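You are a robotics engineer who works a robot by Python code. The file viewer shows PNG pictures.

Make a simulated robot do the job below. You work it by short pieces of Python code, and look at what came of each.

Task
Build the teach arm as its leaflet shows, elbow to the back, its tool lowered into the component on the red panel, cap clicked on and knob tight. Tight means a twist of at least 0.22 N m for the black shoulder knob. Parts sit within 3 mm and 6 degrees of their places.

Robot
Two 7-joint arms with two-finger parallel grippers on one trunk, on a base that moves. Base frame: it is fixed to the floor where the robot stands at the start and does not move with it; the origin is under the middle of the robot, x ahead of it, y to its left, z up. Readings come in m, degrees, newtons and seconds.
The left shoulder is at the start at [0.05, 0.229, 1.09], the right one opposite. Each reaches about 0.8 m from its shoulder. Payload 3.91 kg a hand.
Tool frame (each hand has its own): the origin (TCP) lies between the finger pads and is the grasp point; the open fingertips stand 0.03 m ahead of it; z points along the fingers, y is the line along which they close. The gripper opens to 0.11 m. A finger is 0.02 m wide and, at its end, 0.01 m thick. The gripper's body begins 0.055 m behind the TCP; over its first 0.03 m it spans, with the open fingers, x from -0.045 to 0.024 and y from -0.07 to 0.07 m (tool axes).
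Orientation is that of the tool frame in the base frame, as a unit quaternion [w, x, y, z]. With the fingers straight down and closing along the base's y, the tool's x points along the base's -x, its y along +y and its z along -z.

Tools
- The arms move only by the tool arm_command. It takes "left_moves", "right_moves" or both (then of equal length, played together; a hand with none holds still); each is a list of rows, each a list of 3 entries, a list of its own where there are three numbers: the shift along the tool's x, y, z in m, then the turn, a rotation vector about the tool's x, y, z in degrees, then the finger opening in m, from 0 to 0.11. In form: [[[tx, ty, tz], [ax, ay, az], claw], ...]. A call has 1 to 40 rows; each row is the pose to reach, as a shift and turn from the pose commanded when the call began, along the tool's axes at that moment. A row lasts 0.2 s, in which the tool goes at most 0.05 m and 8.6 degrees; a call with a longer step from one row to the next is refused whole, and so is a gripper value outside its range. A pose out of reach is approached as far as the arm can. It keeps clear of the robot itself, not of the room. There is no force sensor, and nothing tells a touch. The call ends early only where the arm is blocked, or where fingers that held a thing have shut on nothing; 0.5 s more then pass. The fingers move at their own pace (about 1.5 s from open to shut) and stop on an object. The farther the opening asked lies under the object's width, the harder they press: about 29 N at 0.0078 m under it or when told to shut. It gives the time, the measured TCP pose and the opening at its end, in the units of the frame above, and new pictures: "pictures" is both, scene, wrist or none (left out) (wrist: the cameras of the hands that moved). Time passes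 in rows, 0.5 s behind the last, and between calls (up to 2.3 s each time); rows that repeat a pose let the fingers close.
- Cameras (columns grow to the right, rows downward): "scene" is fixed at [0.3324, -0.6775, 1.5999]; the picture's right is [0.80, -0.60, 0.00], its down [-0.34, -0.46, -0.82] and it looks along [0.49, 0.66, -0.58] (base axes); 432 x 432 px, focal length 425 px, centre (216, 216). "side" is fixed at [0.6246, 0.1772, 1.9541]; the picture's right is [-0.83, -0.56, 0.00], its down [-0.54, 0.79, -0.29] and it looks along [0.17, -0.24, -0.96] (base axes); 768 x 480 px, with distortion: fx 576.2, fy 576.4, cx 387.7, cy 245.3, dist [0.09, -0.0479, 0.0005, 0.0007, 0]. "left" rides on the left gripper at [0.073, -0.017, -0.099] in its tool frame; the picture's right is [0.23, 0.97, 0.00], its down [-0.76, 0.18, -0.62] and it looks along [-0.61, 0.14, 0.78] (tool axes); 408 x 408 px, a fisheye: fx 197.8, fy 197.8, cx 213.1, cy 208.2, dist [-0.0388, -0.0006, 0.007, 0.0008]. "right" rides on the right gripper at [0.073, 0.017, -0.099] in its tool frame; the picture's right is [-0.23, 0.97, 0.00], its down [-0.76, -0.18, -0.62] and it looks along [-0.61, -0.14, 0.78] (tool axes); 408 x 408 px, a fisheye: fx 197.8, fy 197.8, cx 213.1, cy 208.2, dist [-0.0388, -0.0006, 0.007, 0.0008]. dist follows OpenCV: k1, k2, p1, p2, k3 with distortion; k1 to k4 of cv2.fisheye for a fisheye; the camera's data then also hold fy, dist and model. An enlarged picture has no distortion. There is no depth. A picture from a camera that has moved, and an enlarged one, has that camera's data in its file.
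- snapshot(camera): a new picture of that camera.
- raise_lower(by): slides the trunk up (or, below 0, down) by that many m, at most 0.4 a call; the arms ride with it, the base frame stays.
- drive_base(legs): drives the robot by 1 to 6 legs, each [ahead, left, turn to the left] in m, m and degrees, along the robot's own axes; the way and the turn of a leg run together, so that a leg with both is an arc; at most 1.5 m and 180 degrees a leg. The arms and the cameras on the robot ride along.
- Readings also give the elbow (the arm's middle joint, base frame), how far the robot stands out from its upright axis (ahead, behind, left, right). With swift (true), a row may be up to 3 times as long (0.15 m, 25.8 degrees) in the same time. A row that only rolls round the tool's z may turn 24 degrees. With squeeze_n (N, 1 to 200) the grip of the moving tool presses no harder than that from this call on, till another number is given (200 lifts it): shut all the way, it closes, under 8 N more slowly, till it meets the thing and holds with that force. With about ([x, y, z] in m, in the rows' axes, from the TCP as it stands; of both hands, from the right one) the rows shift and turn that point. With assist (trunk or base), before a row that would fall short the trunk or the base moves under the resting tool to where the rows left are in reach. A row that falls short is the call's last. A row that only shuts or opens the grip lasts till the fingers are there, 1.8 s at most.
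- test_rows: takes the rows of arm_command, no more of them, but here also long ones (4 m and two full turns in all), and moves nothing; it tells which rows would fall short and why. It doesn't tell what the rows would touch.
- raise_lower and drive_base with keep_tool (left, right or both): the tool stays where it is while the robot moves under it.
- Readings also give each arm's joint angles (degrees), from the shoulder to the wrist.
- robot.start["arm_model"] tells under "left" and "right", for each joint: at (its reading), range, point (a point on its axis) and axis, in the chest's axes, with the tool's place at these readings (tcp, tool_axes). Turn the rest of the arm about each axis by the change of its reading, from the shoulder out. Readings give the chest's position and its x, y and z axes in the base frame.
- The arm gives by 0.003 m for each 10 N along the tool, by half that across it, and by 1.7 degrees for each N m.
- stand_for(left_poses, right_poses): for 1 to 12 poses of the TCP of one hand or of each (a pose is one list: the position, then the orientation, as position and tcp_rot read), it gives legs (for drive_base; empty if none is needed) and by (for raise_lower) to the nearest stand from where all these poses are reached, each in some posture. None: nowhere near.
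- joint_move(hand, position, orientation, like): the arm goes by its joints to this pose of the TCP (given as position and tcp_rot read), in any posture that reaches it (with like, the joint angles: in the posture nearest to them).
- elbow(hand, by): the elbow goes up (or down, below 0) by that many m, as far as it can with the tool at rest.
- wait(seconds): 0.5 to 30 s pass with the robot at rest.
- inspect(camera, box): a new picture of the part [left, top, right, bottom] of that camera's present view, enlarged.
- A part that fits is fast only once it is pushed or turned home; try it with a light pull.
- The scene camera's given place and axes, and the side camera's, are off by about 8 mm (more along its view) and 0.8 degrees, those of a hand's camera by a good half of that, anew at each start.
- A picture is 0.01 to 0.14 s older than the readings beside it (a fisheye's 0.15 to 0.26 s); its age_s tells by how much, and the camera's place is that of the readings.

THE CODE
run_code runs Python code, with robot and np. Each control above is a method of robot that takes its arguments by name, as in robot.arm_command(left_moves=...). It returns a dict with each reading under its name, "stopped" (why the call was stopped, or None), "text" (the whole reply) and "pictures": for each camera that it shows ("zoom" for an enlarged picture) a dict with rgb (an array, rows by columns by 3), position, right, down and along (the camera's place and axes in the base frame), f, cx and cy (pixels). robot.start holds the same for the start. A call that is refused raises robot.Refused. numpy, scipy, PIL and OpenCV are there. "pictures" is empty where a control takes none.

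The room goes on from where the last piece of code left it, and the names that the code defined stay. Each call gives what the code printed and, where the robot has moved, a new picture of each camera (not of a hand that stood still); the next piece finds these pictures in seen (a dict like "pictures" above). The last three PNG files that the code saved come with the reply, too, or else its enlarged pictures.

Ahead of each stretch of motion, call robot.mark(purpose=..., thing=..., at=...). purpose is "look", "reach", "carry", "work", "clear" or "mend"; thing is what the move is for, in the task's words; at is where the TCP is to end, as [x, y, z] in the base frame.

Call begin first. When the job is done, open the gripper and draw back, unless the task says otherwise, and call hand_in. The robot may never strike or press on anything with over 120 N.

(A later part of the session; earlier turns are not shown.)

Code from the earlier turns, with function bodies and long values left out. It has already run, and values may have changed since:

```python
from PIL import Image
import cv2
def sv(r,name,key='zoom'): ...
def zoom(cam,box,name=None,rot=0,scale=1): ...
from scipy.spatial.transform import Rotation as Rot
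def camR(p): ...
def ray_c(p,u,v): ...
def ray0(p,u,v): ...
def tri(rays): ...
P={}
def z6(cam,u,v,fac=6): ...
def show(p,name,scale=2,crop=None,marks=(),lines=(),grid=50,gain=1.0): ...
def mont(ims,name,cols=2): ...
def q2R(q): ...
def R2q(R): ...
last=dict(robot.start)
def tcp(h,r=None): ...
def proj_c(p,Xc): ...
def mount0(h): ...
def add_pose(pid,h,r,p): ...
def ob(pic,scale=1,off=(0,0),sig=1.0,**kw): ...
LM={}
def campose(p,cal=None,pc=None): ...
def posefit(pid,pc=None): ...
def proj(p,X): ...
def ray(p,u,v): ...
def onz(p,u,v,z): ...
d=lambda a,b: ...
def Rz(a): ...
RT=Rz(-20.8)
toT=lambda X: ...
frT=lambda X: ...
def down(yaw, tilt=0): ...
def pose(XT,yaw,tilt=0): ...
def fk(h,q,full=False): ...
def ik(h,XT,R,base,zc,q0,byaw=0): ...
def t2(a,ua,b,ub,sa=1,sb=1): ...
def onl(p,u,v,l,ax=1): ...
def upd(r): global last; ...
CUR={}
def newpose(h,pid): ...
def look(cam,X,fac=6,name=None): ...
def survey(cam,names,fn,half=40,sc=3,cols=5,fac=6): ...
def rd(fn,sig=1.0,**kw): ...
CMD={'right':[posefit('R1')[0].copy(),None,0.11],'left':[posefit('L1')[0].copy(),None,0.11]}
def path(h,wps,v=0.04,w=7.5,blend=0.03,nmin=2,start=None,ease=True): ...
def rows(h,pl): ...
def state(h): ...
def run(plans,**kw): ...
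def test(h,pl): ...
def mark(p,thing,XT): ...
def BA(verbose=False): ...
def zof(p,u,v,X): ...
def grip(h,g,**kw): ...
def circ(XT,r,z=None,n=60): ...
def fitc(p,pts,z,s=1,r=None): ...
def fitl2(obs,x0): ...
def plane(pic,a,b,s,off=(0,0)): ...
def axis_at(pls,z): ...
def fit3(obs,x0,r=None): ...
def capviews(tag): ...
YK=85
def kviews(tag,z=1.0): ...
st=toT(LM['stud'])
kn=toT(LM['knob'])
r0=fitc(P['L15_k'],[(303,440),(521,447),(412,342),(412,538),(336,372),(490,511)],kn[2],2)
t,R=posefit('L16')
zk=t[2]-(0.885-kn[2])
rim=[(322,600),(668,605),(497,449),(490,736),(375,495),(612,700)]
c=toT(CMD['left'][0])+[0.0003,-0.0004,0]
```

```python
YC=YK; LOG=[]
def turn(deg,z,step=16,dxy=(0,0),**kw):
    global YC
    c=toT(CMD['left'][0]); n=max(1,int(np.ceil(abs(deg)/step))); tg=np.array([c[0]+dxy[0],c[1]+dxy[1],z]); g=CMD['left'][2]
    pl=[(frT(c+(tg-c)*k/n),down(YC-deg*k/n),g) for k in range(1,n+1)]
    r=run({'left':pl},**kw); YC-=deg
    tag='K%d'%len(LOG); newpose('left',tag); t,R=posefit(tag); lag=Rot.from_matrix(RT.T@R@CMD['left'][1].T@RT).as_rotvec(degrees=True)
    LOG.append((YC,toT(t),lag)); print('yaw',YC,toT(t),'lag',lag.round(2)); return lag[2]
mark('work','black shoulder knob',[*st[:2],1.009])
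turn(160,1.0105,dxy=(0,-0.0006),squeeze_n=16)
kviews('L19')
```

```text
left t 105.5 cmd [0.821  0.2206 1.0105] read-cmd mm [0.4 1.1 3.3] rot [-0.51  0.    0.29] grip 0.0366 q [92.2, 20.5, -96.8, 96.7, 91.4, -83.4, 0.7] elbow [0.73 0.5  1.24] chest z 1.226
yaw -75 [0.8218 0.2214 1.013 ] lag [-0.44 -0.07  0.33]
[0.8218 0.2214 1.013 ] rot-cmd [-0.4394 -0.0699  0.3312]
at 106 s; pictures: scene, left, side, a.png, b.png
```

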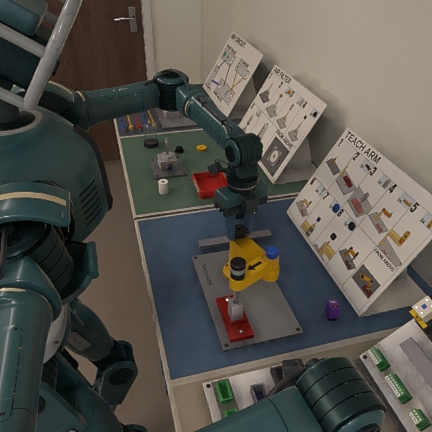

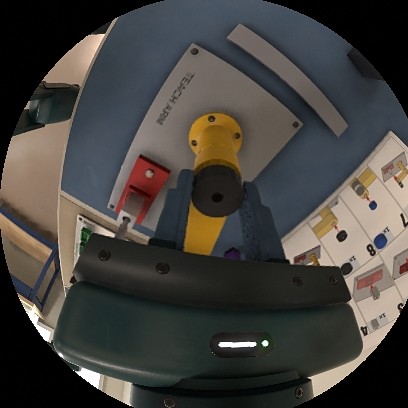

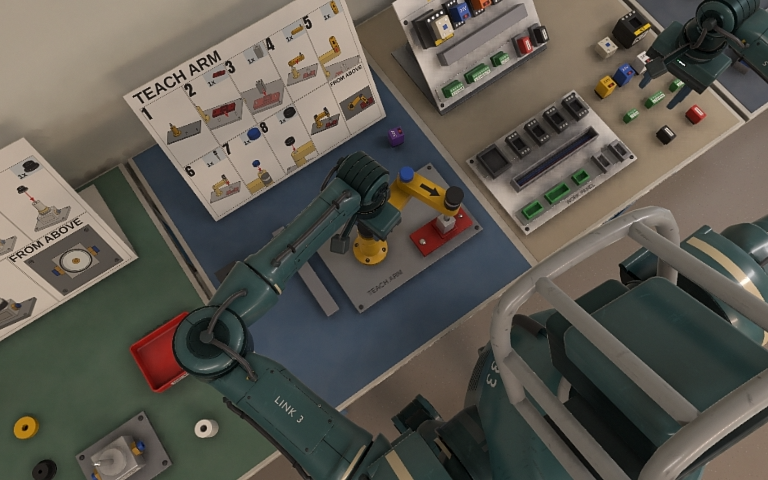

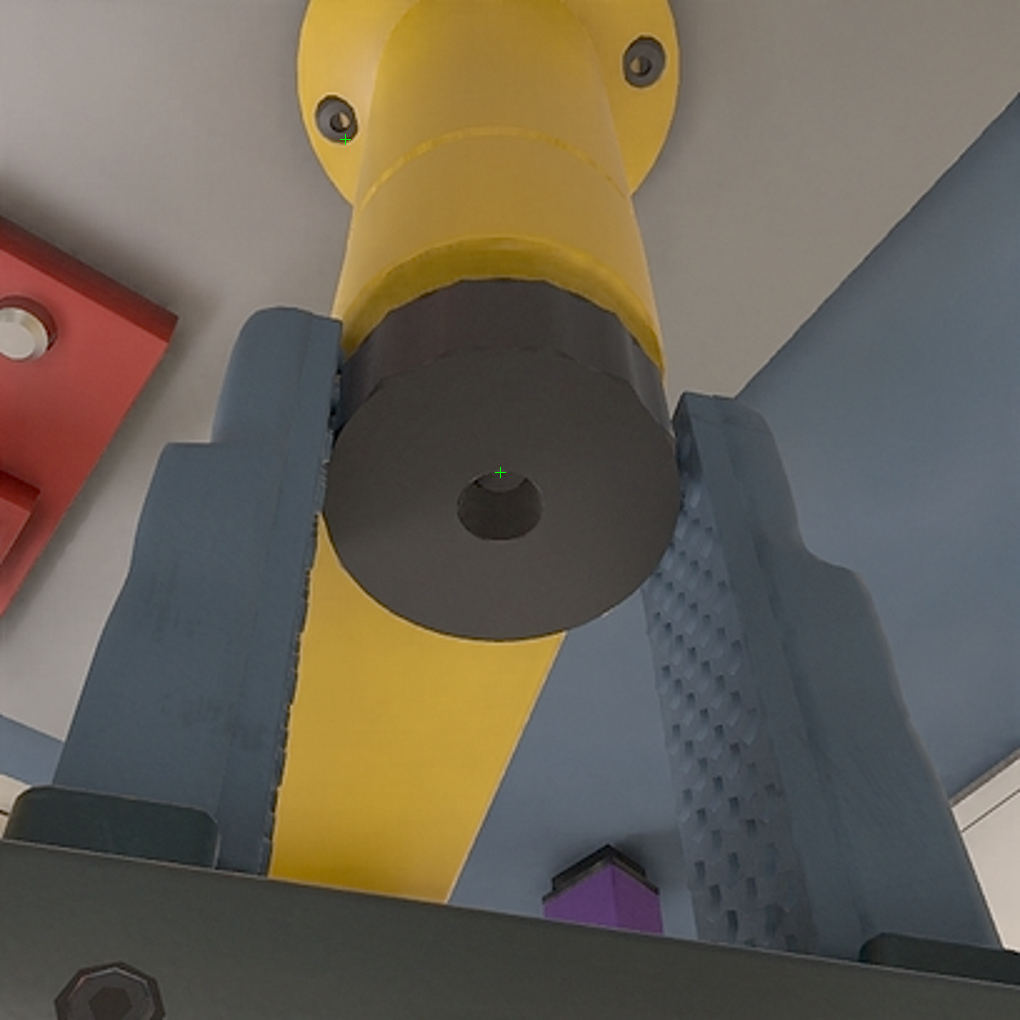

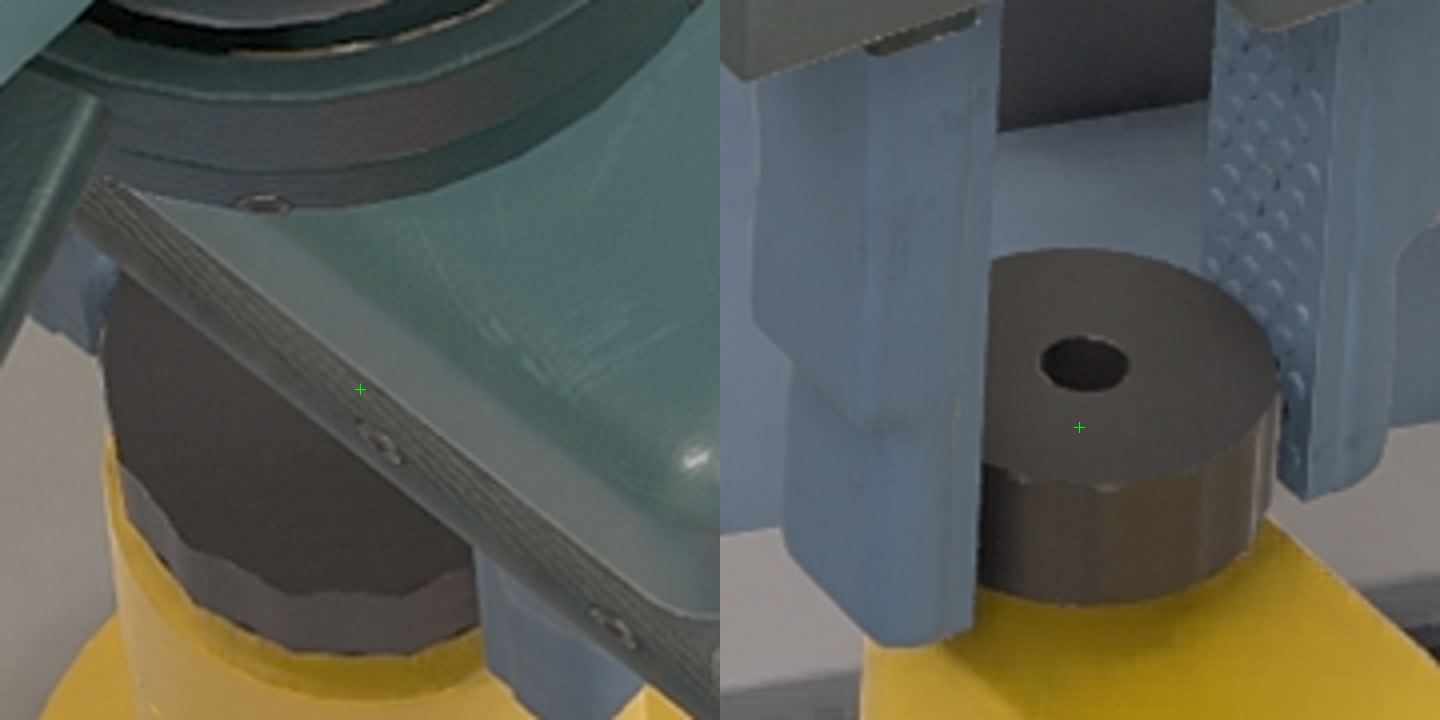

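```python
def ktop(tag):
    # knob seen from above in the tool's frame, and its height in the scene camera
    p=z6('left',217,192,6); p['pose']=CUR['left']; P[tag+'_z']=p
    q=look('scene',frT([*st[:2],1.0]),6,tag+'_c'); return p,q
def unwrap(p,dz=0.0153,r0=0.015,r1=0.026):
    t,R=posefit(p['pose']); a=np.radians(np.linspace(-80,80,960)); r=np.linspace(r1,r0,110)
    A,Rr=np.meshgrid(a,r); X=np.stack([Rr*np.cos(A),Rr*np.sin(A),np.full(A.shape,dz)],-1).reshape(-1,3)@R.T+t
    uv=(proj(p,X)-0.5).reshape(*A.shape,2).astype(np.float32); im=cv2.remap(p['rgb'],uv[...,0],uv[...,1],cv2.INTER_CUBIC).astype(float)
    m=np.median(im[80:]); return Image.fromarray(np.clip(im/m*110,0,255).astype(np.uint8))
ktop('A0')
turn(163,1.0105)
ktop('A1')
mont([unwrap(P[k]) for k in('L17_k','L18_k','L19_k','A0_z','A1_z')],'a.png',1)
mont([show(P[k],None,4,crop=(146,166,286,306),gain=1.6) for k in('c_L18','A0_c','A1_c')],'b.png',3)
mont([show(P[k],None,1.6,gain=1.7) for k in('A0_z','A1_z')],'c.png',2)
```

```text
left t 108.1 cmd [0.821  0.2206 1.0105] read-cmd mm [0.3 3.  2.4] rot [0.18 0.18 0.32] grip 0.0366 q [91.3, 20.5, -95.6, 96.7, 90.8, -85.0, -162.4] elbow [0.73 0.51 1.23] chest z 1.2244
yaw -238 [0.8216 0.2235 1.0128] lag [0.2  0.2  0.33]
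at 108 s; pictures: scene, left, side, a.png, b.png, c.png
```

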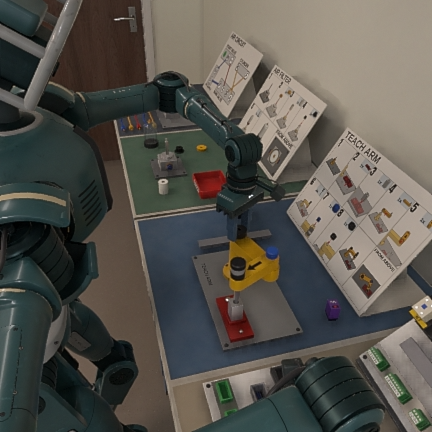

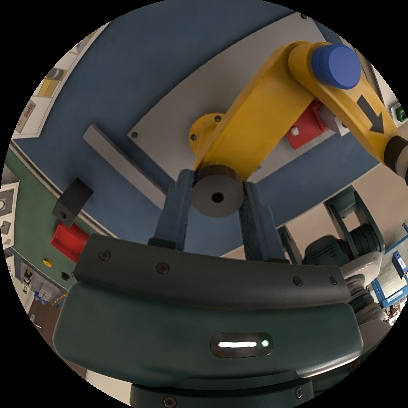

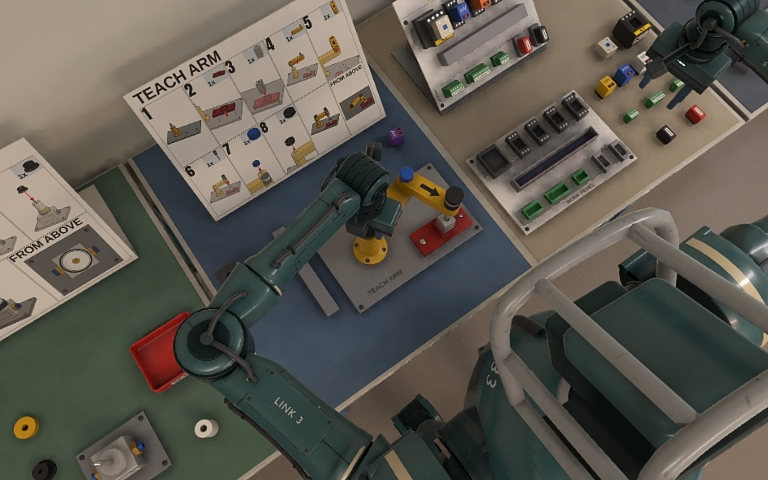

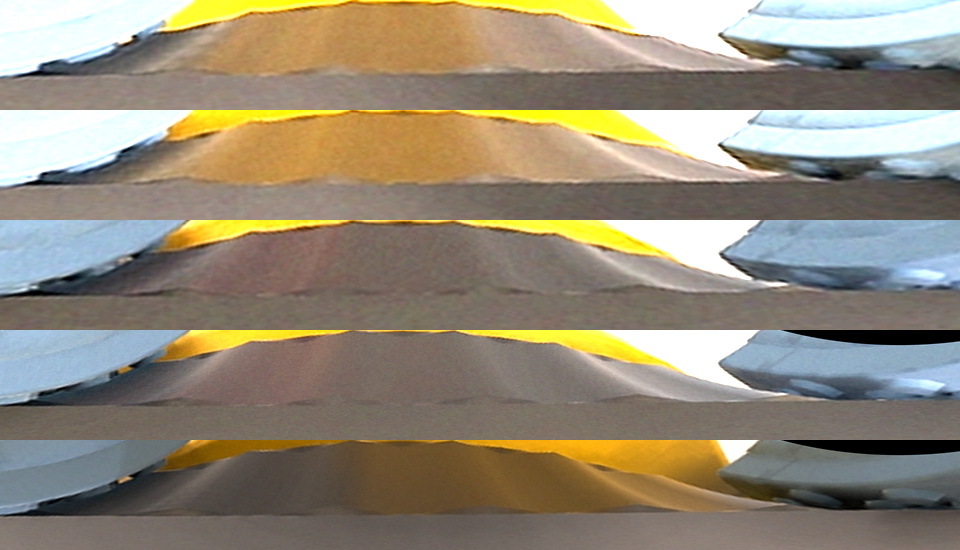

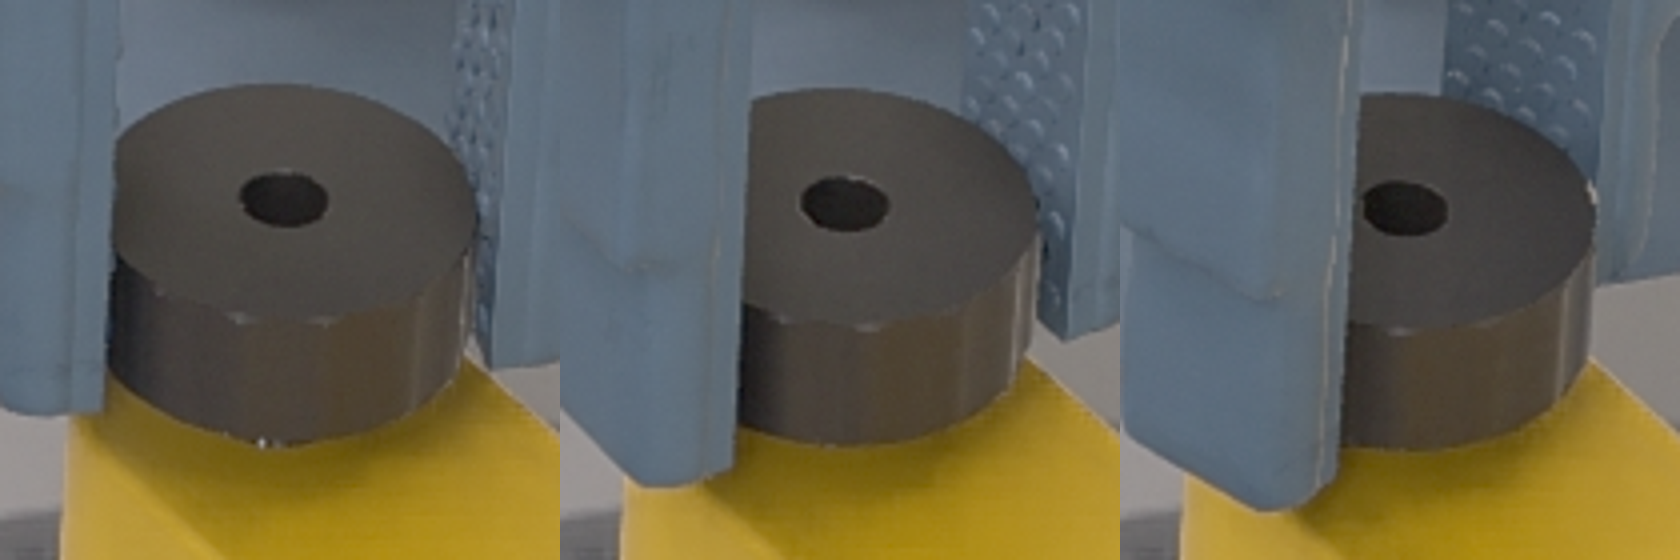

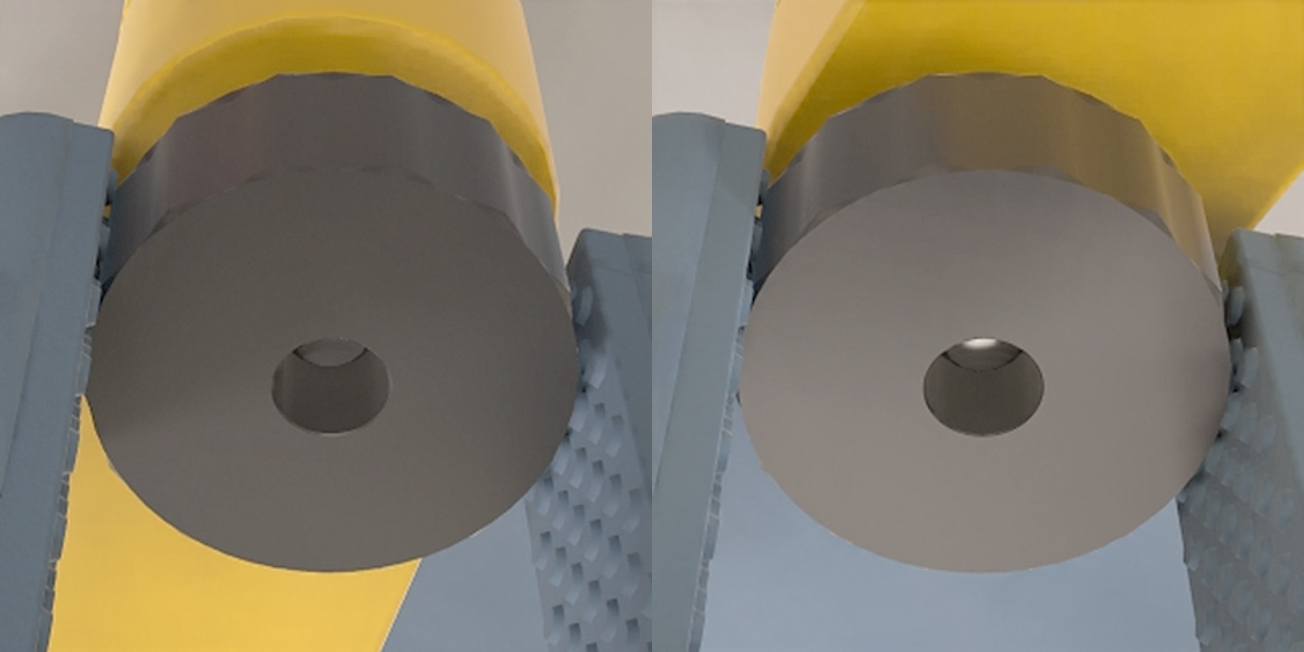

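```python
def roll(deg,z,g=None,step=22,lead=0,**kw):
    """deg>0: clockwise seen from above"""
    global YC
    t,R,g0=CMD['left']; g=g0 if g is None else g; n=max(1,int(np.ceil(abs(deg)/step))); dz=float(t[2]-z)
    mv=[[[0,0,0],[0,0,0],g]]*lead+[[[0,0,dz*k/n],[0,0,deg*k/n],g] for k in range(1,n+1)]
    r=upd(robot.arm_command(left_moves=mv,**kw)); YC-=deg; CMD['left']=[t-[0,0,dz],down(YC),g]
    if r['stopped']: print('STOPPED',r['stopped'],r['text'])
    state('left'); tag='K%d'%len(LOG); newpose('left',tag); t,R=posefit(tag); lag=Rot.from_matrix(RT.T@R@CMD['left'][1].T@RT).as_rotvec(degrees=True)
    LOG.append((YC,toT(t),lag)); print('yaw',YC,toT(t),'lag',lag.round(2)); assert not r['stopped']; return lag[2]
def regrip(deg,z=1.012):
    t,R,g=CMD['left']; run({'left':[(np.array([t[0],t[1],z]),R,0.049)]})
    assert last['left_gripper_width']>0.045
    roll(-deg,z,step=23.5); grip('left',0.0)
mark('work','black shoulder knob',[*st[:2],1.011])
regrip(323); newpose('left','G1'); ktop('B0')
lag=roll(160,1.0112,step=18); ktop('B1')
mont([show(P[k],None,4,crop=(146,166,286,306),gain=1.6) for k in('A1_c','B0_c','B1_c')],'b.png',3)
mont([show(P[k],None,1.6,gain=1.7) for k in('B0_z','B1_z')],'c.png',2)
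```

```text
left t 108.9 cmd [0.821  0.2206 1.012 ] read-cmd mm [ 1.8  0.2 -0.3] rot [ 0.15  0.07 -0.33] grip 0.0487 q [91.2, 20.3, -95.6, 96.5, 90.7, -84.9, -162.9] elbow [0.73 0.5  1.23] chest z 1.2255
left t 112.2 cmd [0.821  0.2206 1.012 ] read-cmd mm [ 1.4  0.4 -0.1] rot [-0.18  0.14  0.32] grip 0.0487 q [93.8, 20.2, -98.6, 96.7, 92.9, -82.4, 160.6] elbow [0.73 0.51 1.24] chest z 1.2236
yaw 85 [0.8222 0.2216 1.0118] lag [-0.08  0.2   0.32]
left t 113.2 cmd [0.821  0.2206 1.012 ] read-cmd mm [1.8 0.4 0.1] rot [-0.02  0.16 -0.19] grip 0.0368 q [93.8, 20.2, -98.5, 96.7, 92.8, -82.4, 160.1] elbow [0.73 0.51 1.24] chest z 1.2236
left t 115.5 cmd [0.821  0.2206 1.0112] read-cmd mm [-0.8  1.8  0.9] rot [ 0.1  -0.05 -0.04] grip 0.0368 q [92.7, 20.4, -97.3, 96.8, 91.6, -83.5, 0.3] elbow [0.73 0.51 1.24] chest z 1.2237
yaw -75 [0.821  0.2233 1.0116] lag [ 0.11 -0.08 -0.08]
at 115 s; pictures: scene, left, side, b.png, c.png
```

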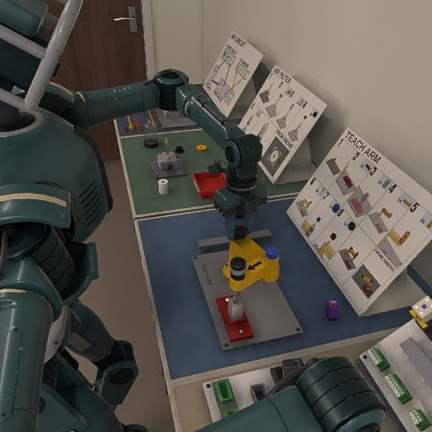

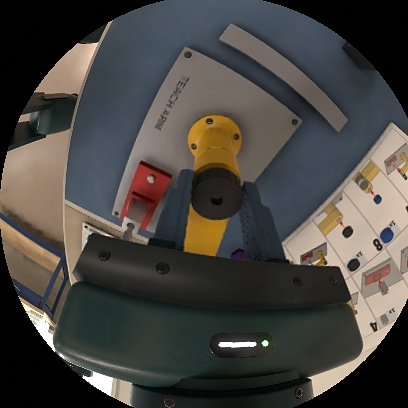

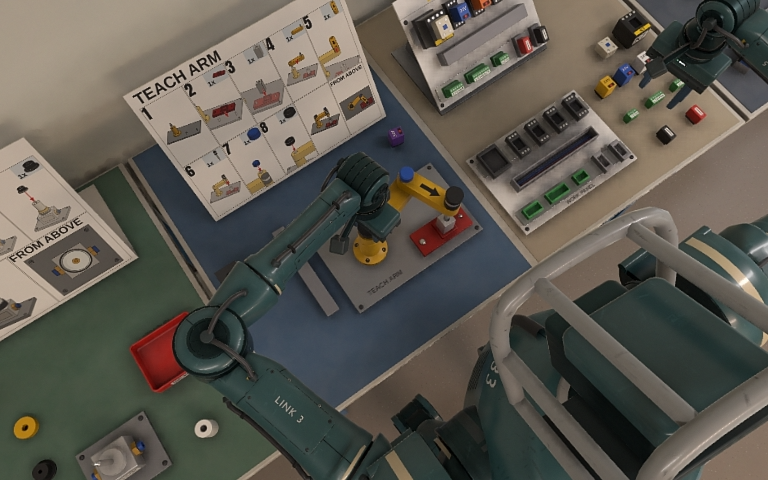

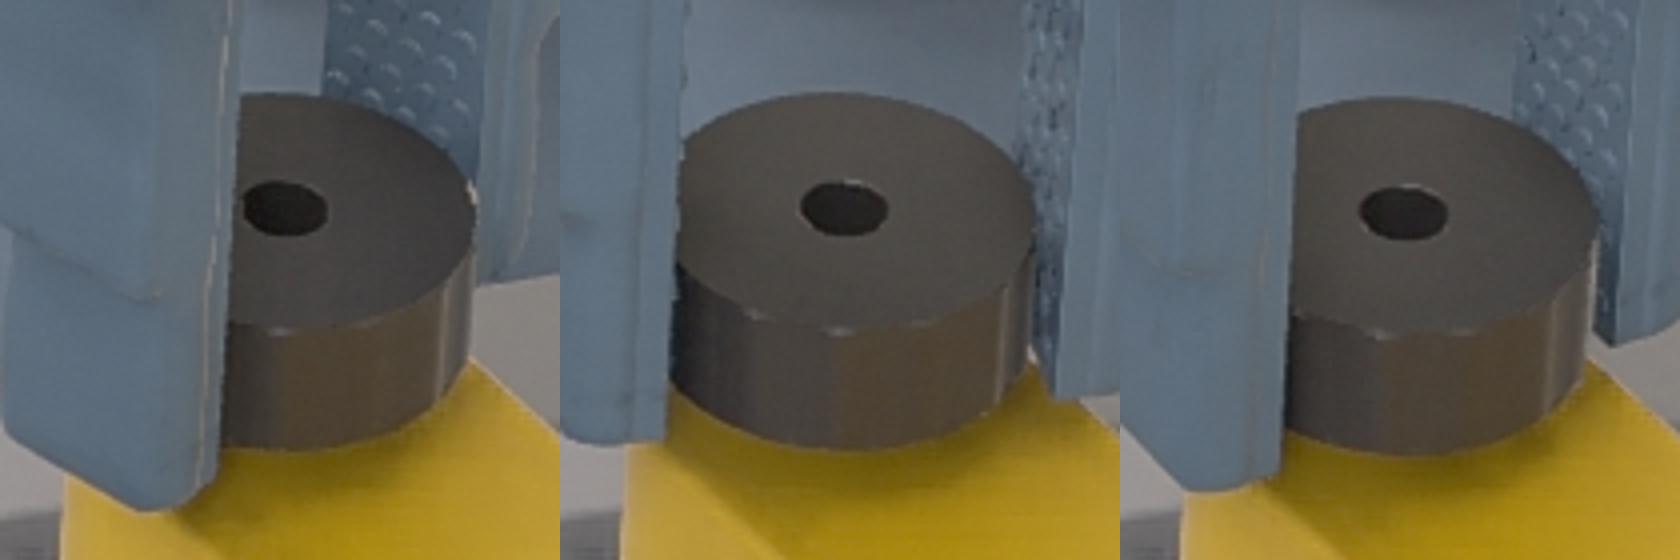

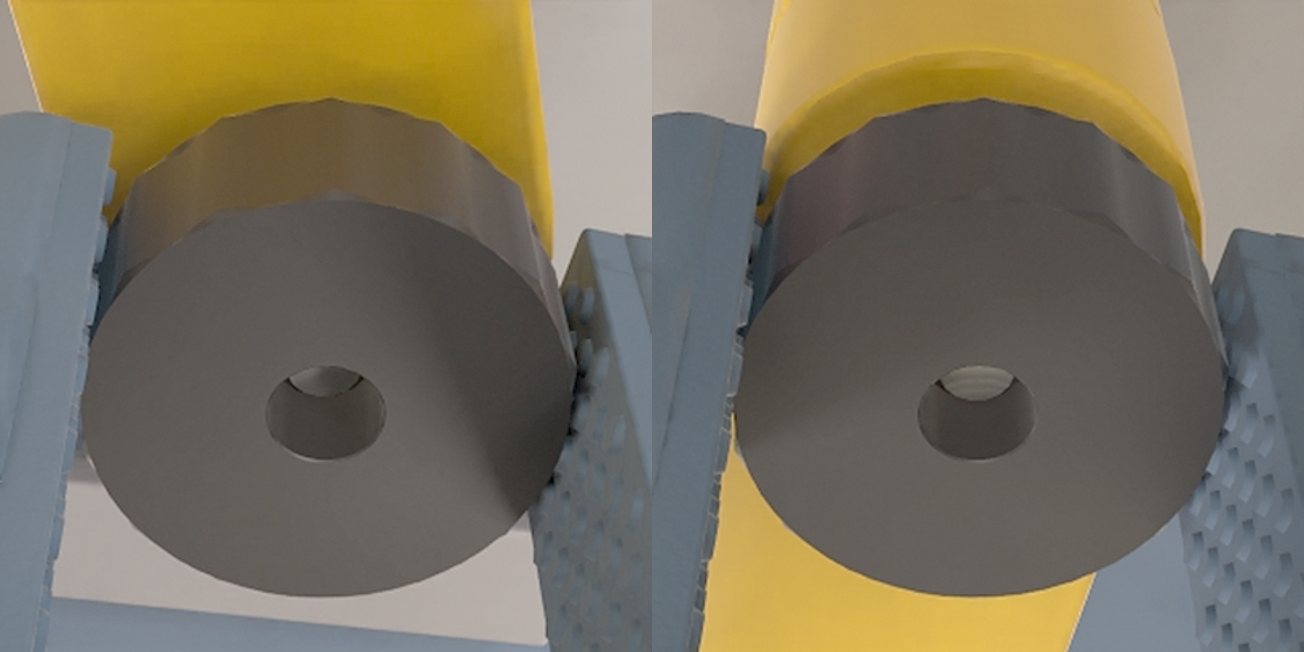

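```python
lag=turn(163,1.0105,step=18,dxy=(-0.0003,0.0008)); ktop('B2')
mont([show(P[k],None,4,crop=(146,166,286,306),gain=1.6) for k in('B0_c','B1_c','B2_c')],'b.png',3)
mont([show(P[k],None,1.6,gain=1.7) for k in('B1_z','B2_z')],'c.png',2)
```

```text
left t 117.9 cmd [0.8207 0.2214 1.0105] read-cmd mm [ 2.1 -0.2  1.3] rot [-0.15 -0.07 -0.33] grip 0.0368 q [90.5, 20.7, -95.4, 96.8, 89.9, -84.5, -162.9] elbow [0.73 0.51 1.23] chest z 1.2274
yaw -238 [0.823  0.2214 1.0107] lag [-0.23 -0.04 -0.29]
at 118 s; pictures: scene, left, side, b.png, c.png
```

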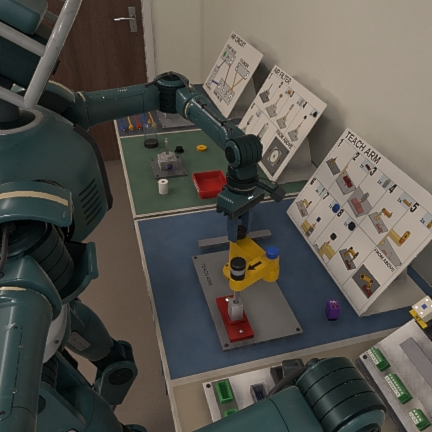

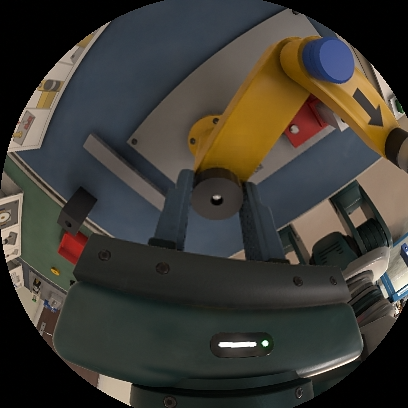

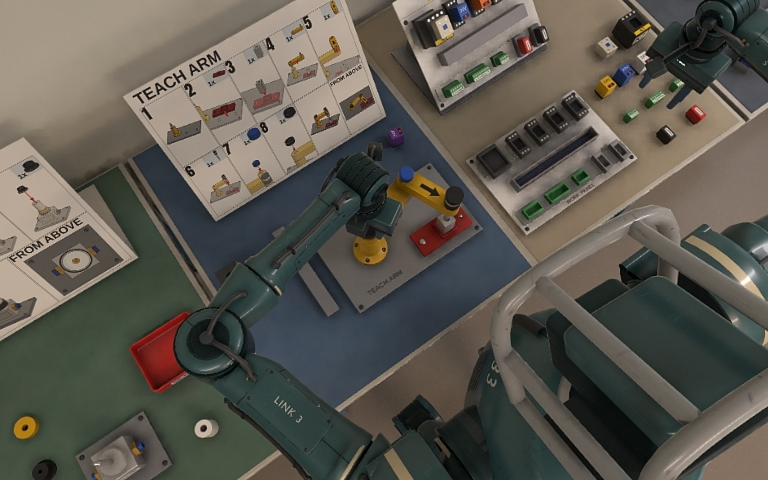

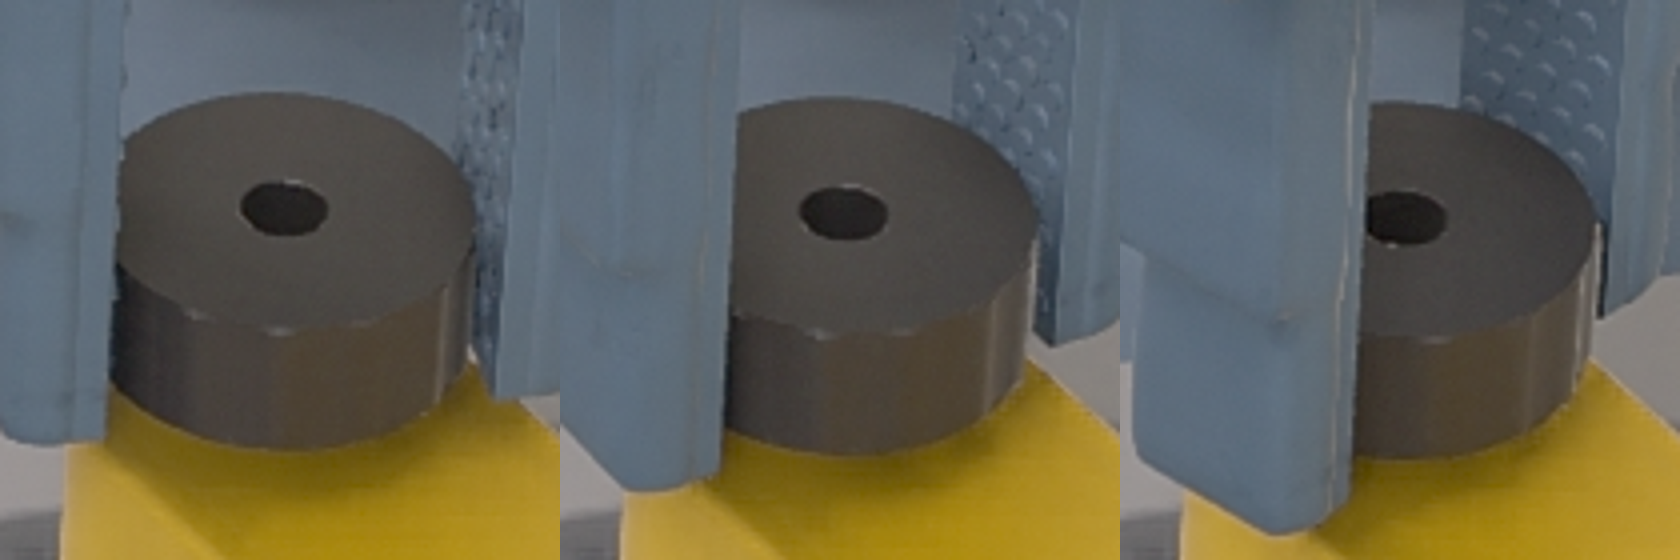

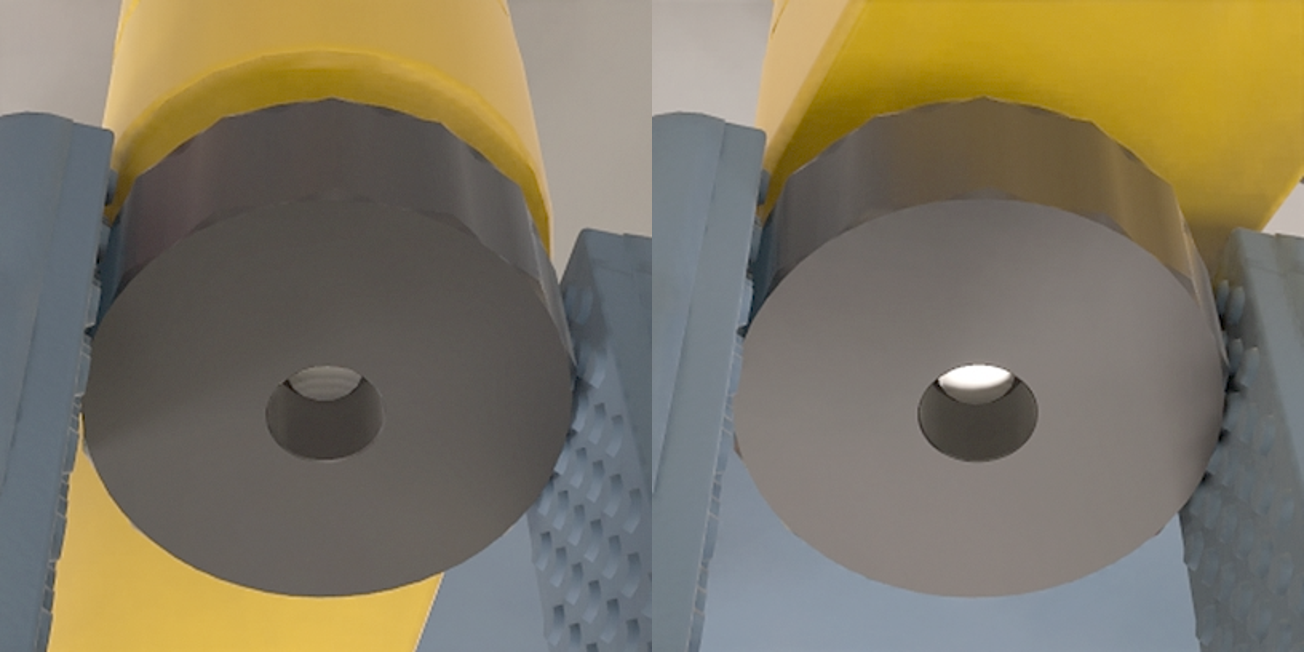

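```python
print('top',zof(P['B2_c'],146+284/4,166+218/4,LM['stud']),zof(P['c_L18'],146+285/4,166+199.5/4,LM['stud']))
mark('work','black shoulder knob',[*st[:2],1.010])
regrip(323,1.011); newpose('left','G2'); ktop('C0')
lag=roll(160,1.0103,step=18); ktop('C1')
mont([show(P[k],None,4,crop=(146,166,286,306),gain=1.6) for k in('B2_c','C0_c','C1_c')],'b.png',3)
mont([show(P[k],None,1.6,gain=1.7) for k in('C0_z','C1_z')],'c.png',2)
```

```text
top 0.9976719319455102 0.9999257057554085
left t 118.6 cmd [0.8207 0.2214 1.011 ] read-cmd mm [-1.2  0.5 -0.9] rot [-0.25 -0.04 -0.17] grip 0.0488 q [90.5, 20.8, -95.4, 97.1, 89.9, -84.6, -162.5] elbow [0.73 0.51 1.23] chest z 1.2273
left t 121.9 cmd [0.8207 0.2214 1.011 ] read-cmd mm [1.3 1.5 0.5] rot [ 0.    0.   -0.19] grip 0.0488 q [93.3, 20.4, -98.4, 96.8, 92.4, -82.5, 160.1] elbow [0.73 0.5  1.24] chest z 1.2262
yaw 85 [0.8222 0.2229 1.0114] lag [ 0.02  0.15 -0.1 ]
left t 122.9 cmd [0.8207 0.2214 1.011 ] read-cmd mm [3.  0.9 0.5] rot [0.07 0.09 0.07] grip 0.0371 q [93.3, 20.4, -98.4, 96.7, 92.4, -82.5, 160.3] elbow [0.73 0.5  1.24] chest z 1.2262
left t 125.1 cmd [0.8207 0.2214 1.0103] read-cmd mm [ 0.6  0.3 -0.3] rot [-0.36 -0.2   0.29] grip 0.037 q [92.5, 20.5, -97.5, 96.9, 91.4, -82.9, 0.7] elbow [0.73 0.5  1.24] chest z 1.2265
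yaw -75 [0.8219 0.222  1.0101] lag [-0.28 -0.17  0.35]
at 125 s; pictures: scene, left, side, b.png, c.png
```

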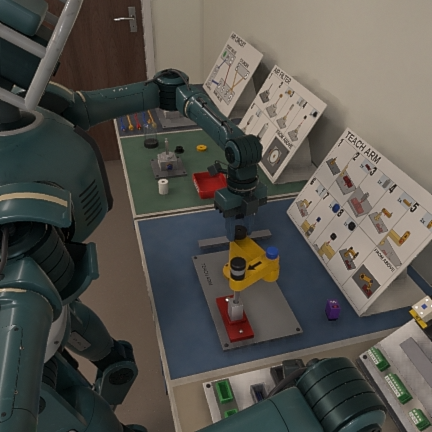

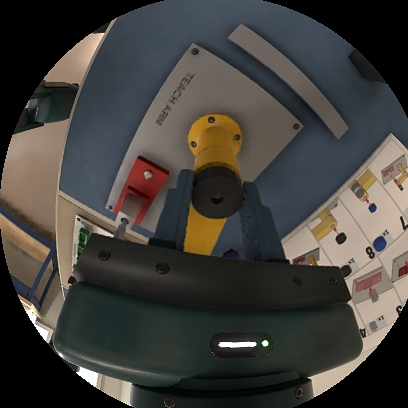

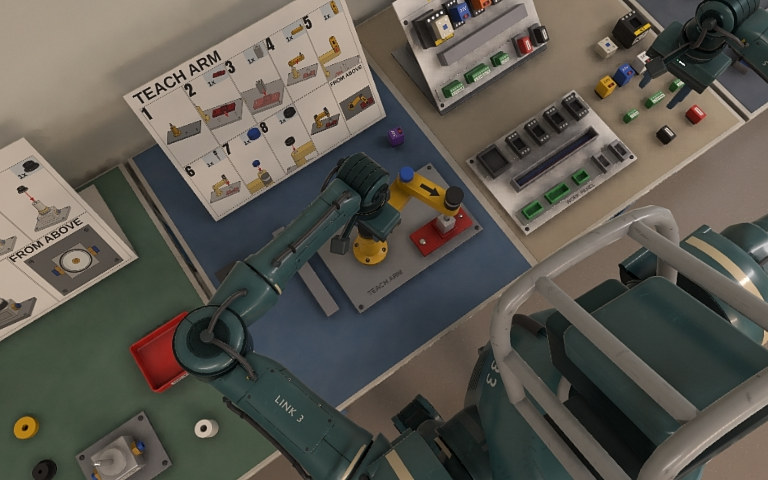

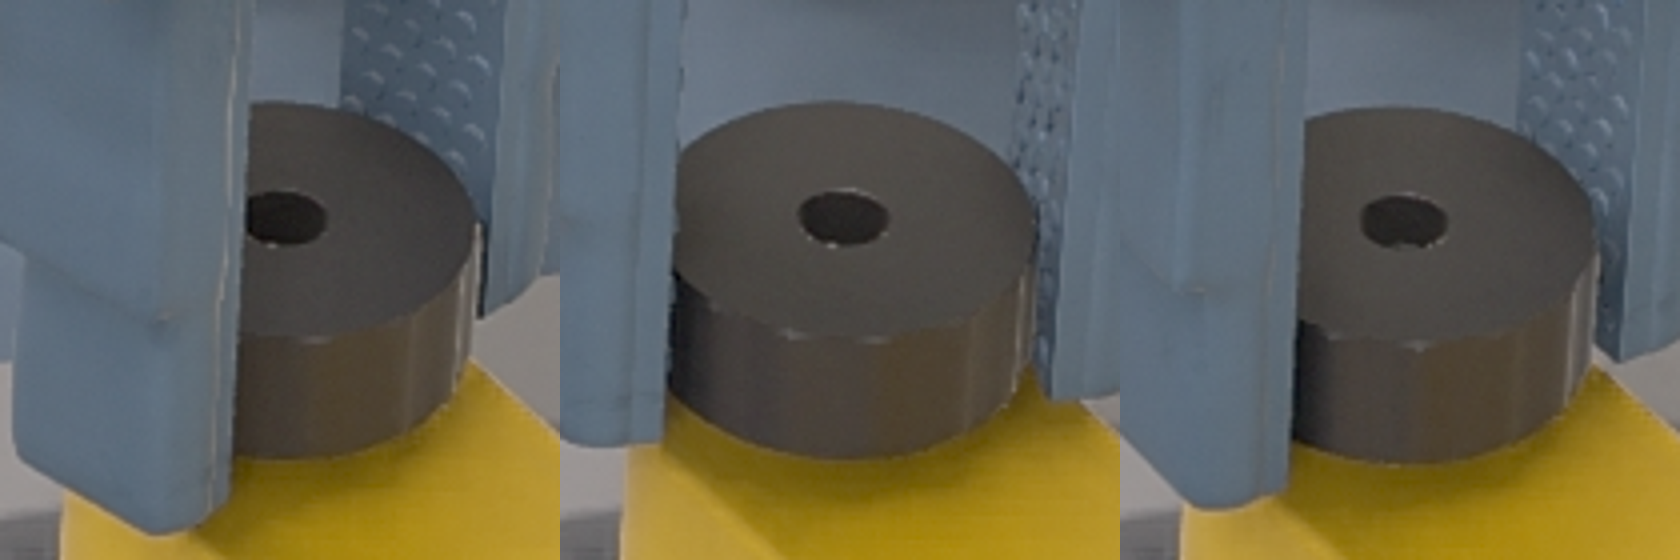

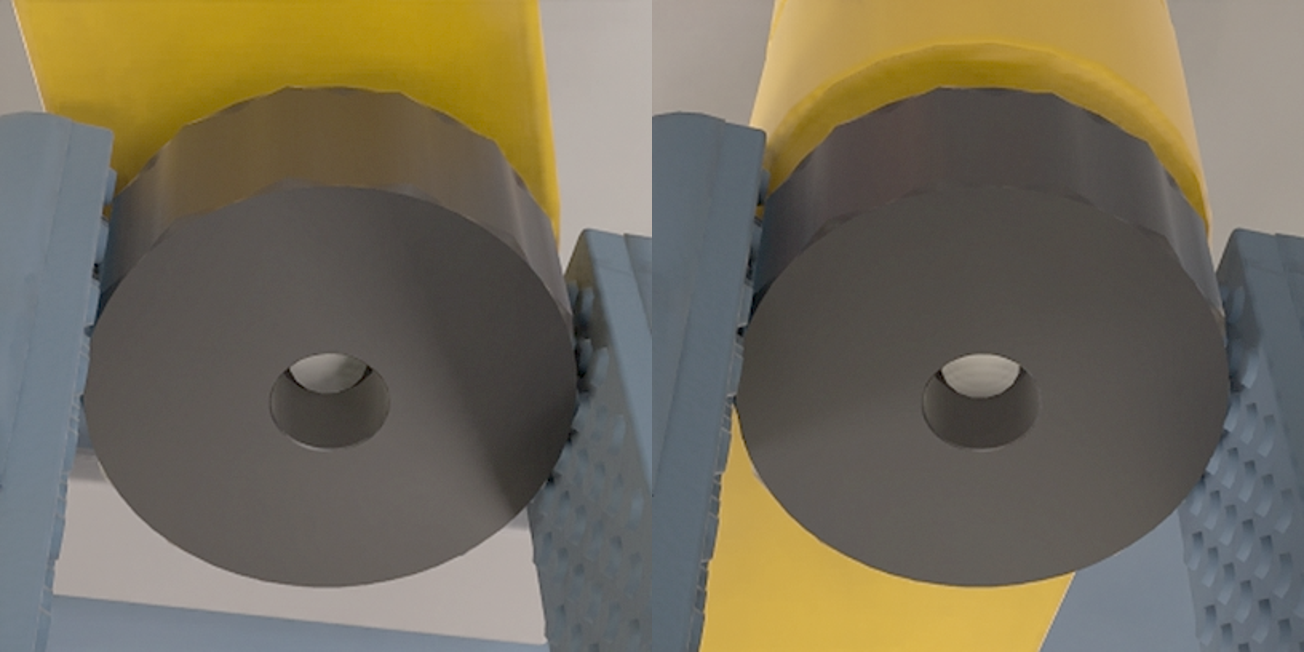

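```python
lag=roll(163,1.0096,step=18); ktop('C2')
mont([show(P[k],None,4,crop=(146,166,286,306),gain=1.6) for k in('C0_c','C1_c','C2_c')],'b.png',3)
mont([show(P[k],None,1.6,gain=1.7) for k in('C1_z','C2_z')],'c.png',2)
```

```text
left t 127.7 cmd [0.8207 0.2214 1.0096] read-cmd mm [-0.1  1.3  0.4] rot [ 0.18  0.18 -0.33] grip 0.037 q [91.4, 20.6, -96.2, 96.8, 90.7, -84.3, -162.8] elbow [0.73 0.51 1.23] chest z 1.2259
yaw -238 [0.8213 0.2228 1.0092] lag [ 0.14  0.18 -0.24]
at 128 s; pictures: scene, left, side, b.png, c.png
```

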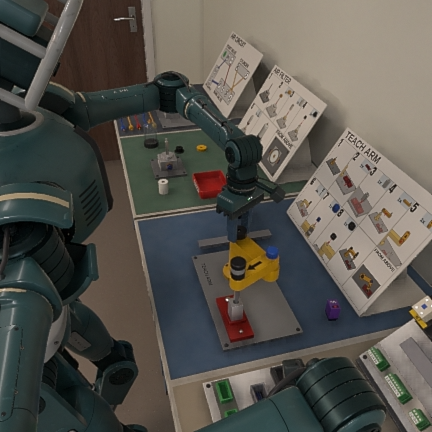

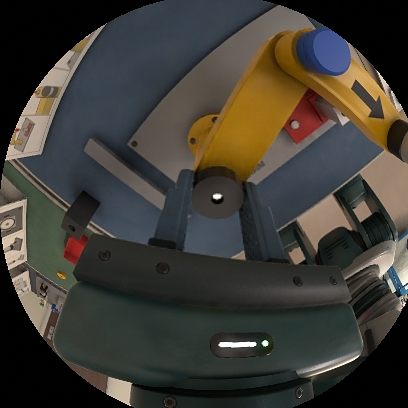

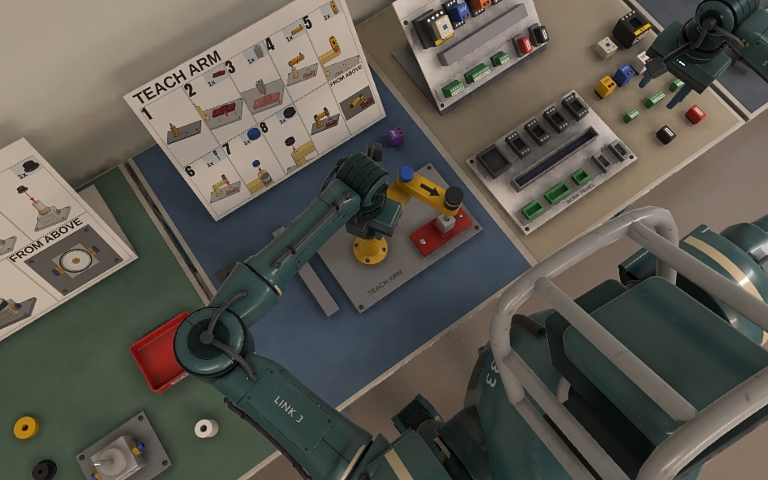

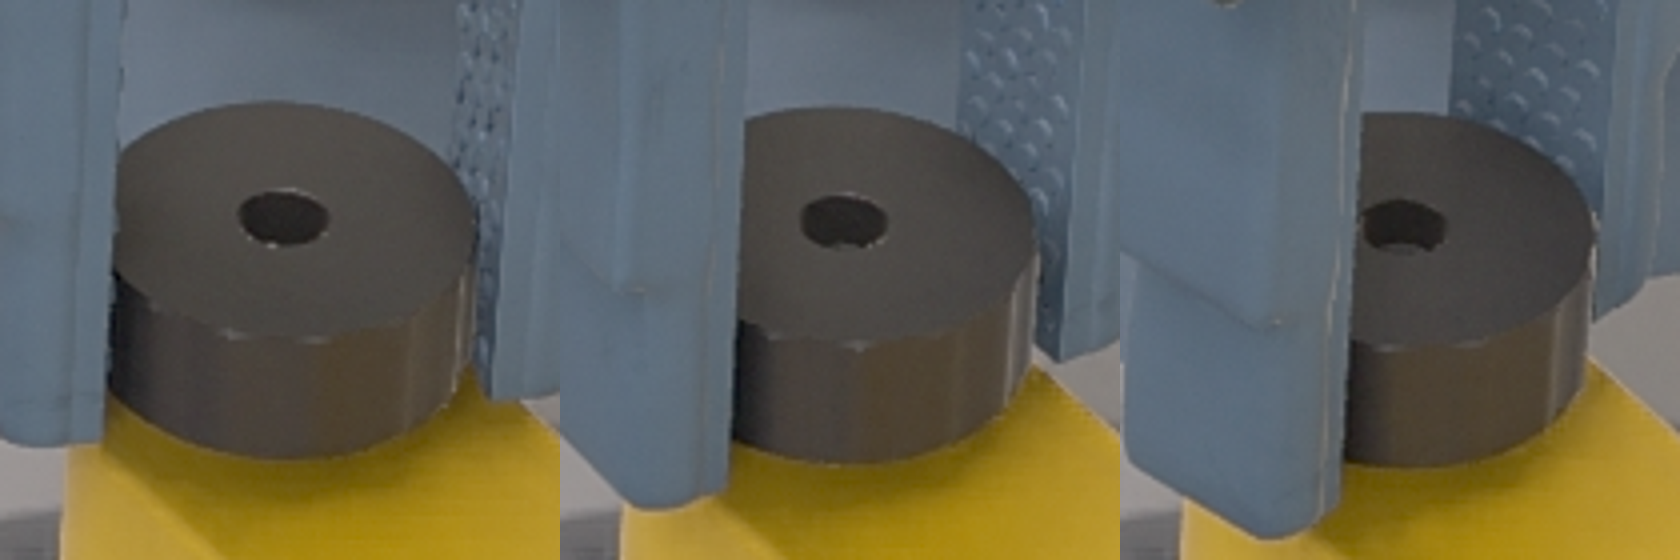

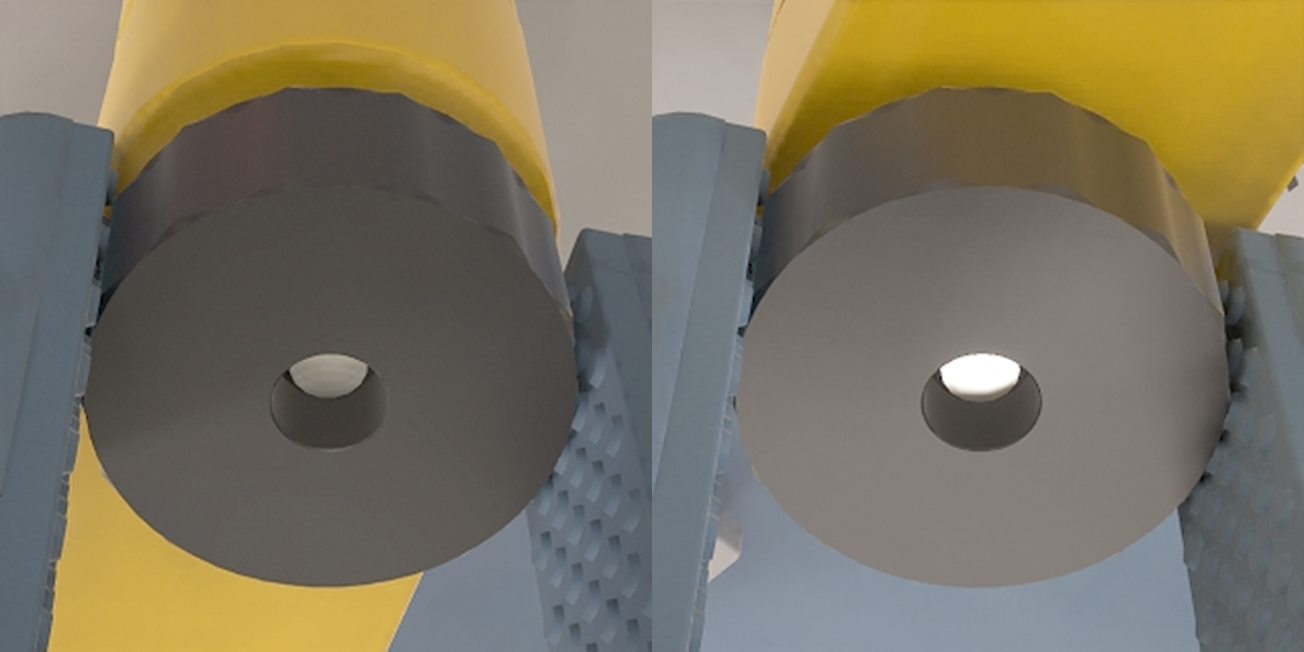

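```python
mark('work','black shoulder knob',[*st[:2],1.009])
regrip(323,1.010); newpose('left','G3'); ktop('D0')
lag=roll(160,1.0094,step=16); ktop('D1')
mont([show(P[k],None,4,crop=(146,166,286,306),gain=1.6) for k in('C2_c','D0_c','D1_c')],'b.png',3)
mont([show(P[k],None,1.6,gain=1.7) for k in('D0_z','D1_z')],'c.png',2)
```

```text
left t 128.2 cmd [0.8207 0.2214 1.01  ] read-cmd mm [-0.6  1.5 -0.5] rot [ 0.18  0.18 -0.33] grip 0.0489 q [91.3, 20.6, -96.2, 96.9, 90.7, -84.3, -162.8] elbow [0.73 0.51 1.23] chest z 1.2259
left t 131.5 cmd [0.8207 0.2214 1.01  ] read-cmd mm [-0.4  2.  -0.8] rot [0.14 0.18 0.32] grip 0.0489 q [93.5, 20.4, -98.6, 96.8, 92.5, -82.5, 160.6] elbow [0.73 0.5  1.24] chest z 1.2235
yaw 85 [0.8208 0.223  1.0083] lag [0.16 0.18 0.33]
left t 132.6 cmd [0.8207 0.2214 1.01  ] read-cmd mm [ 0.5  1.2 -1.6] rot [ 0.16  0.02 -0.03] grip 0.0372 q [93.5, 20.4, -98.6, 96.8, 92.4, -82.4, 160.3] elbow [0.73 0.5  1.24] chest z 1.2235
left t 135.1 cmd [0.8207 0.2214 1.0094] read-cmd mm [ 0.1  1.2 -1.5] rot [0.15 0.05 0.37] grip 0.037 q [91.3, 20.5, -96.7, 96.8, 90.5, -83.9, 0.8] elbow [0.73 0.51 1.23] chest z 1.2275
yaw -75 [0.8217 0.2235 1.0085] lag [0.18 0.03 0.4 ]
at 135 s; pictures: scene, left, side, b.png, c.png
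```

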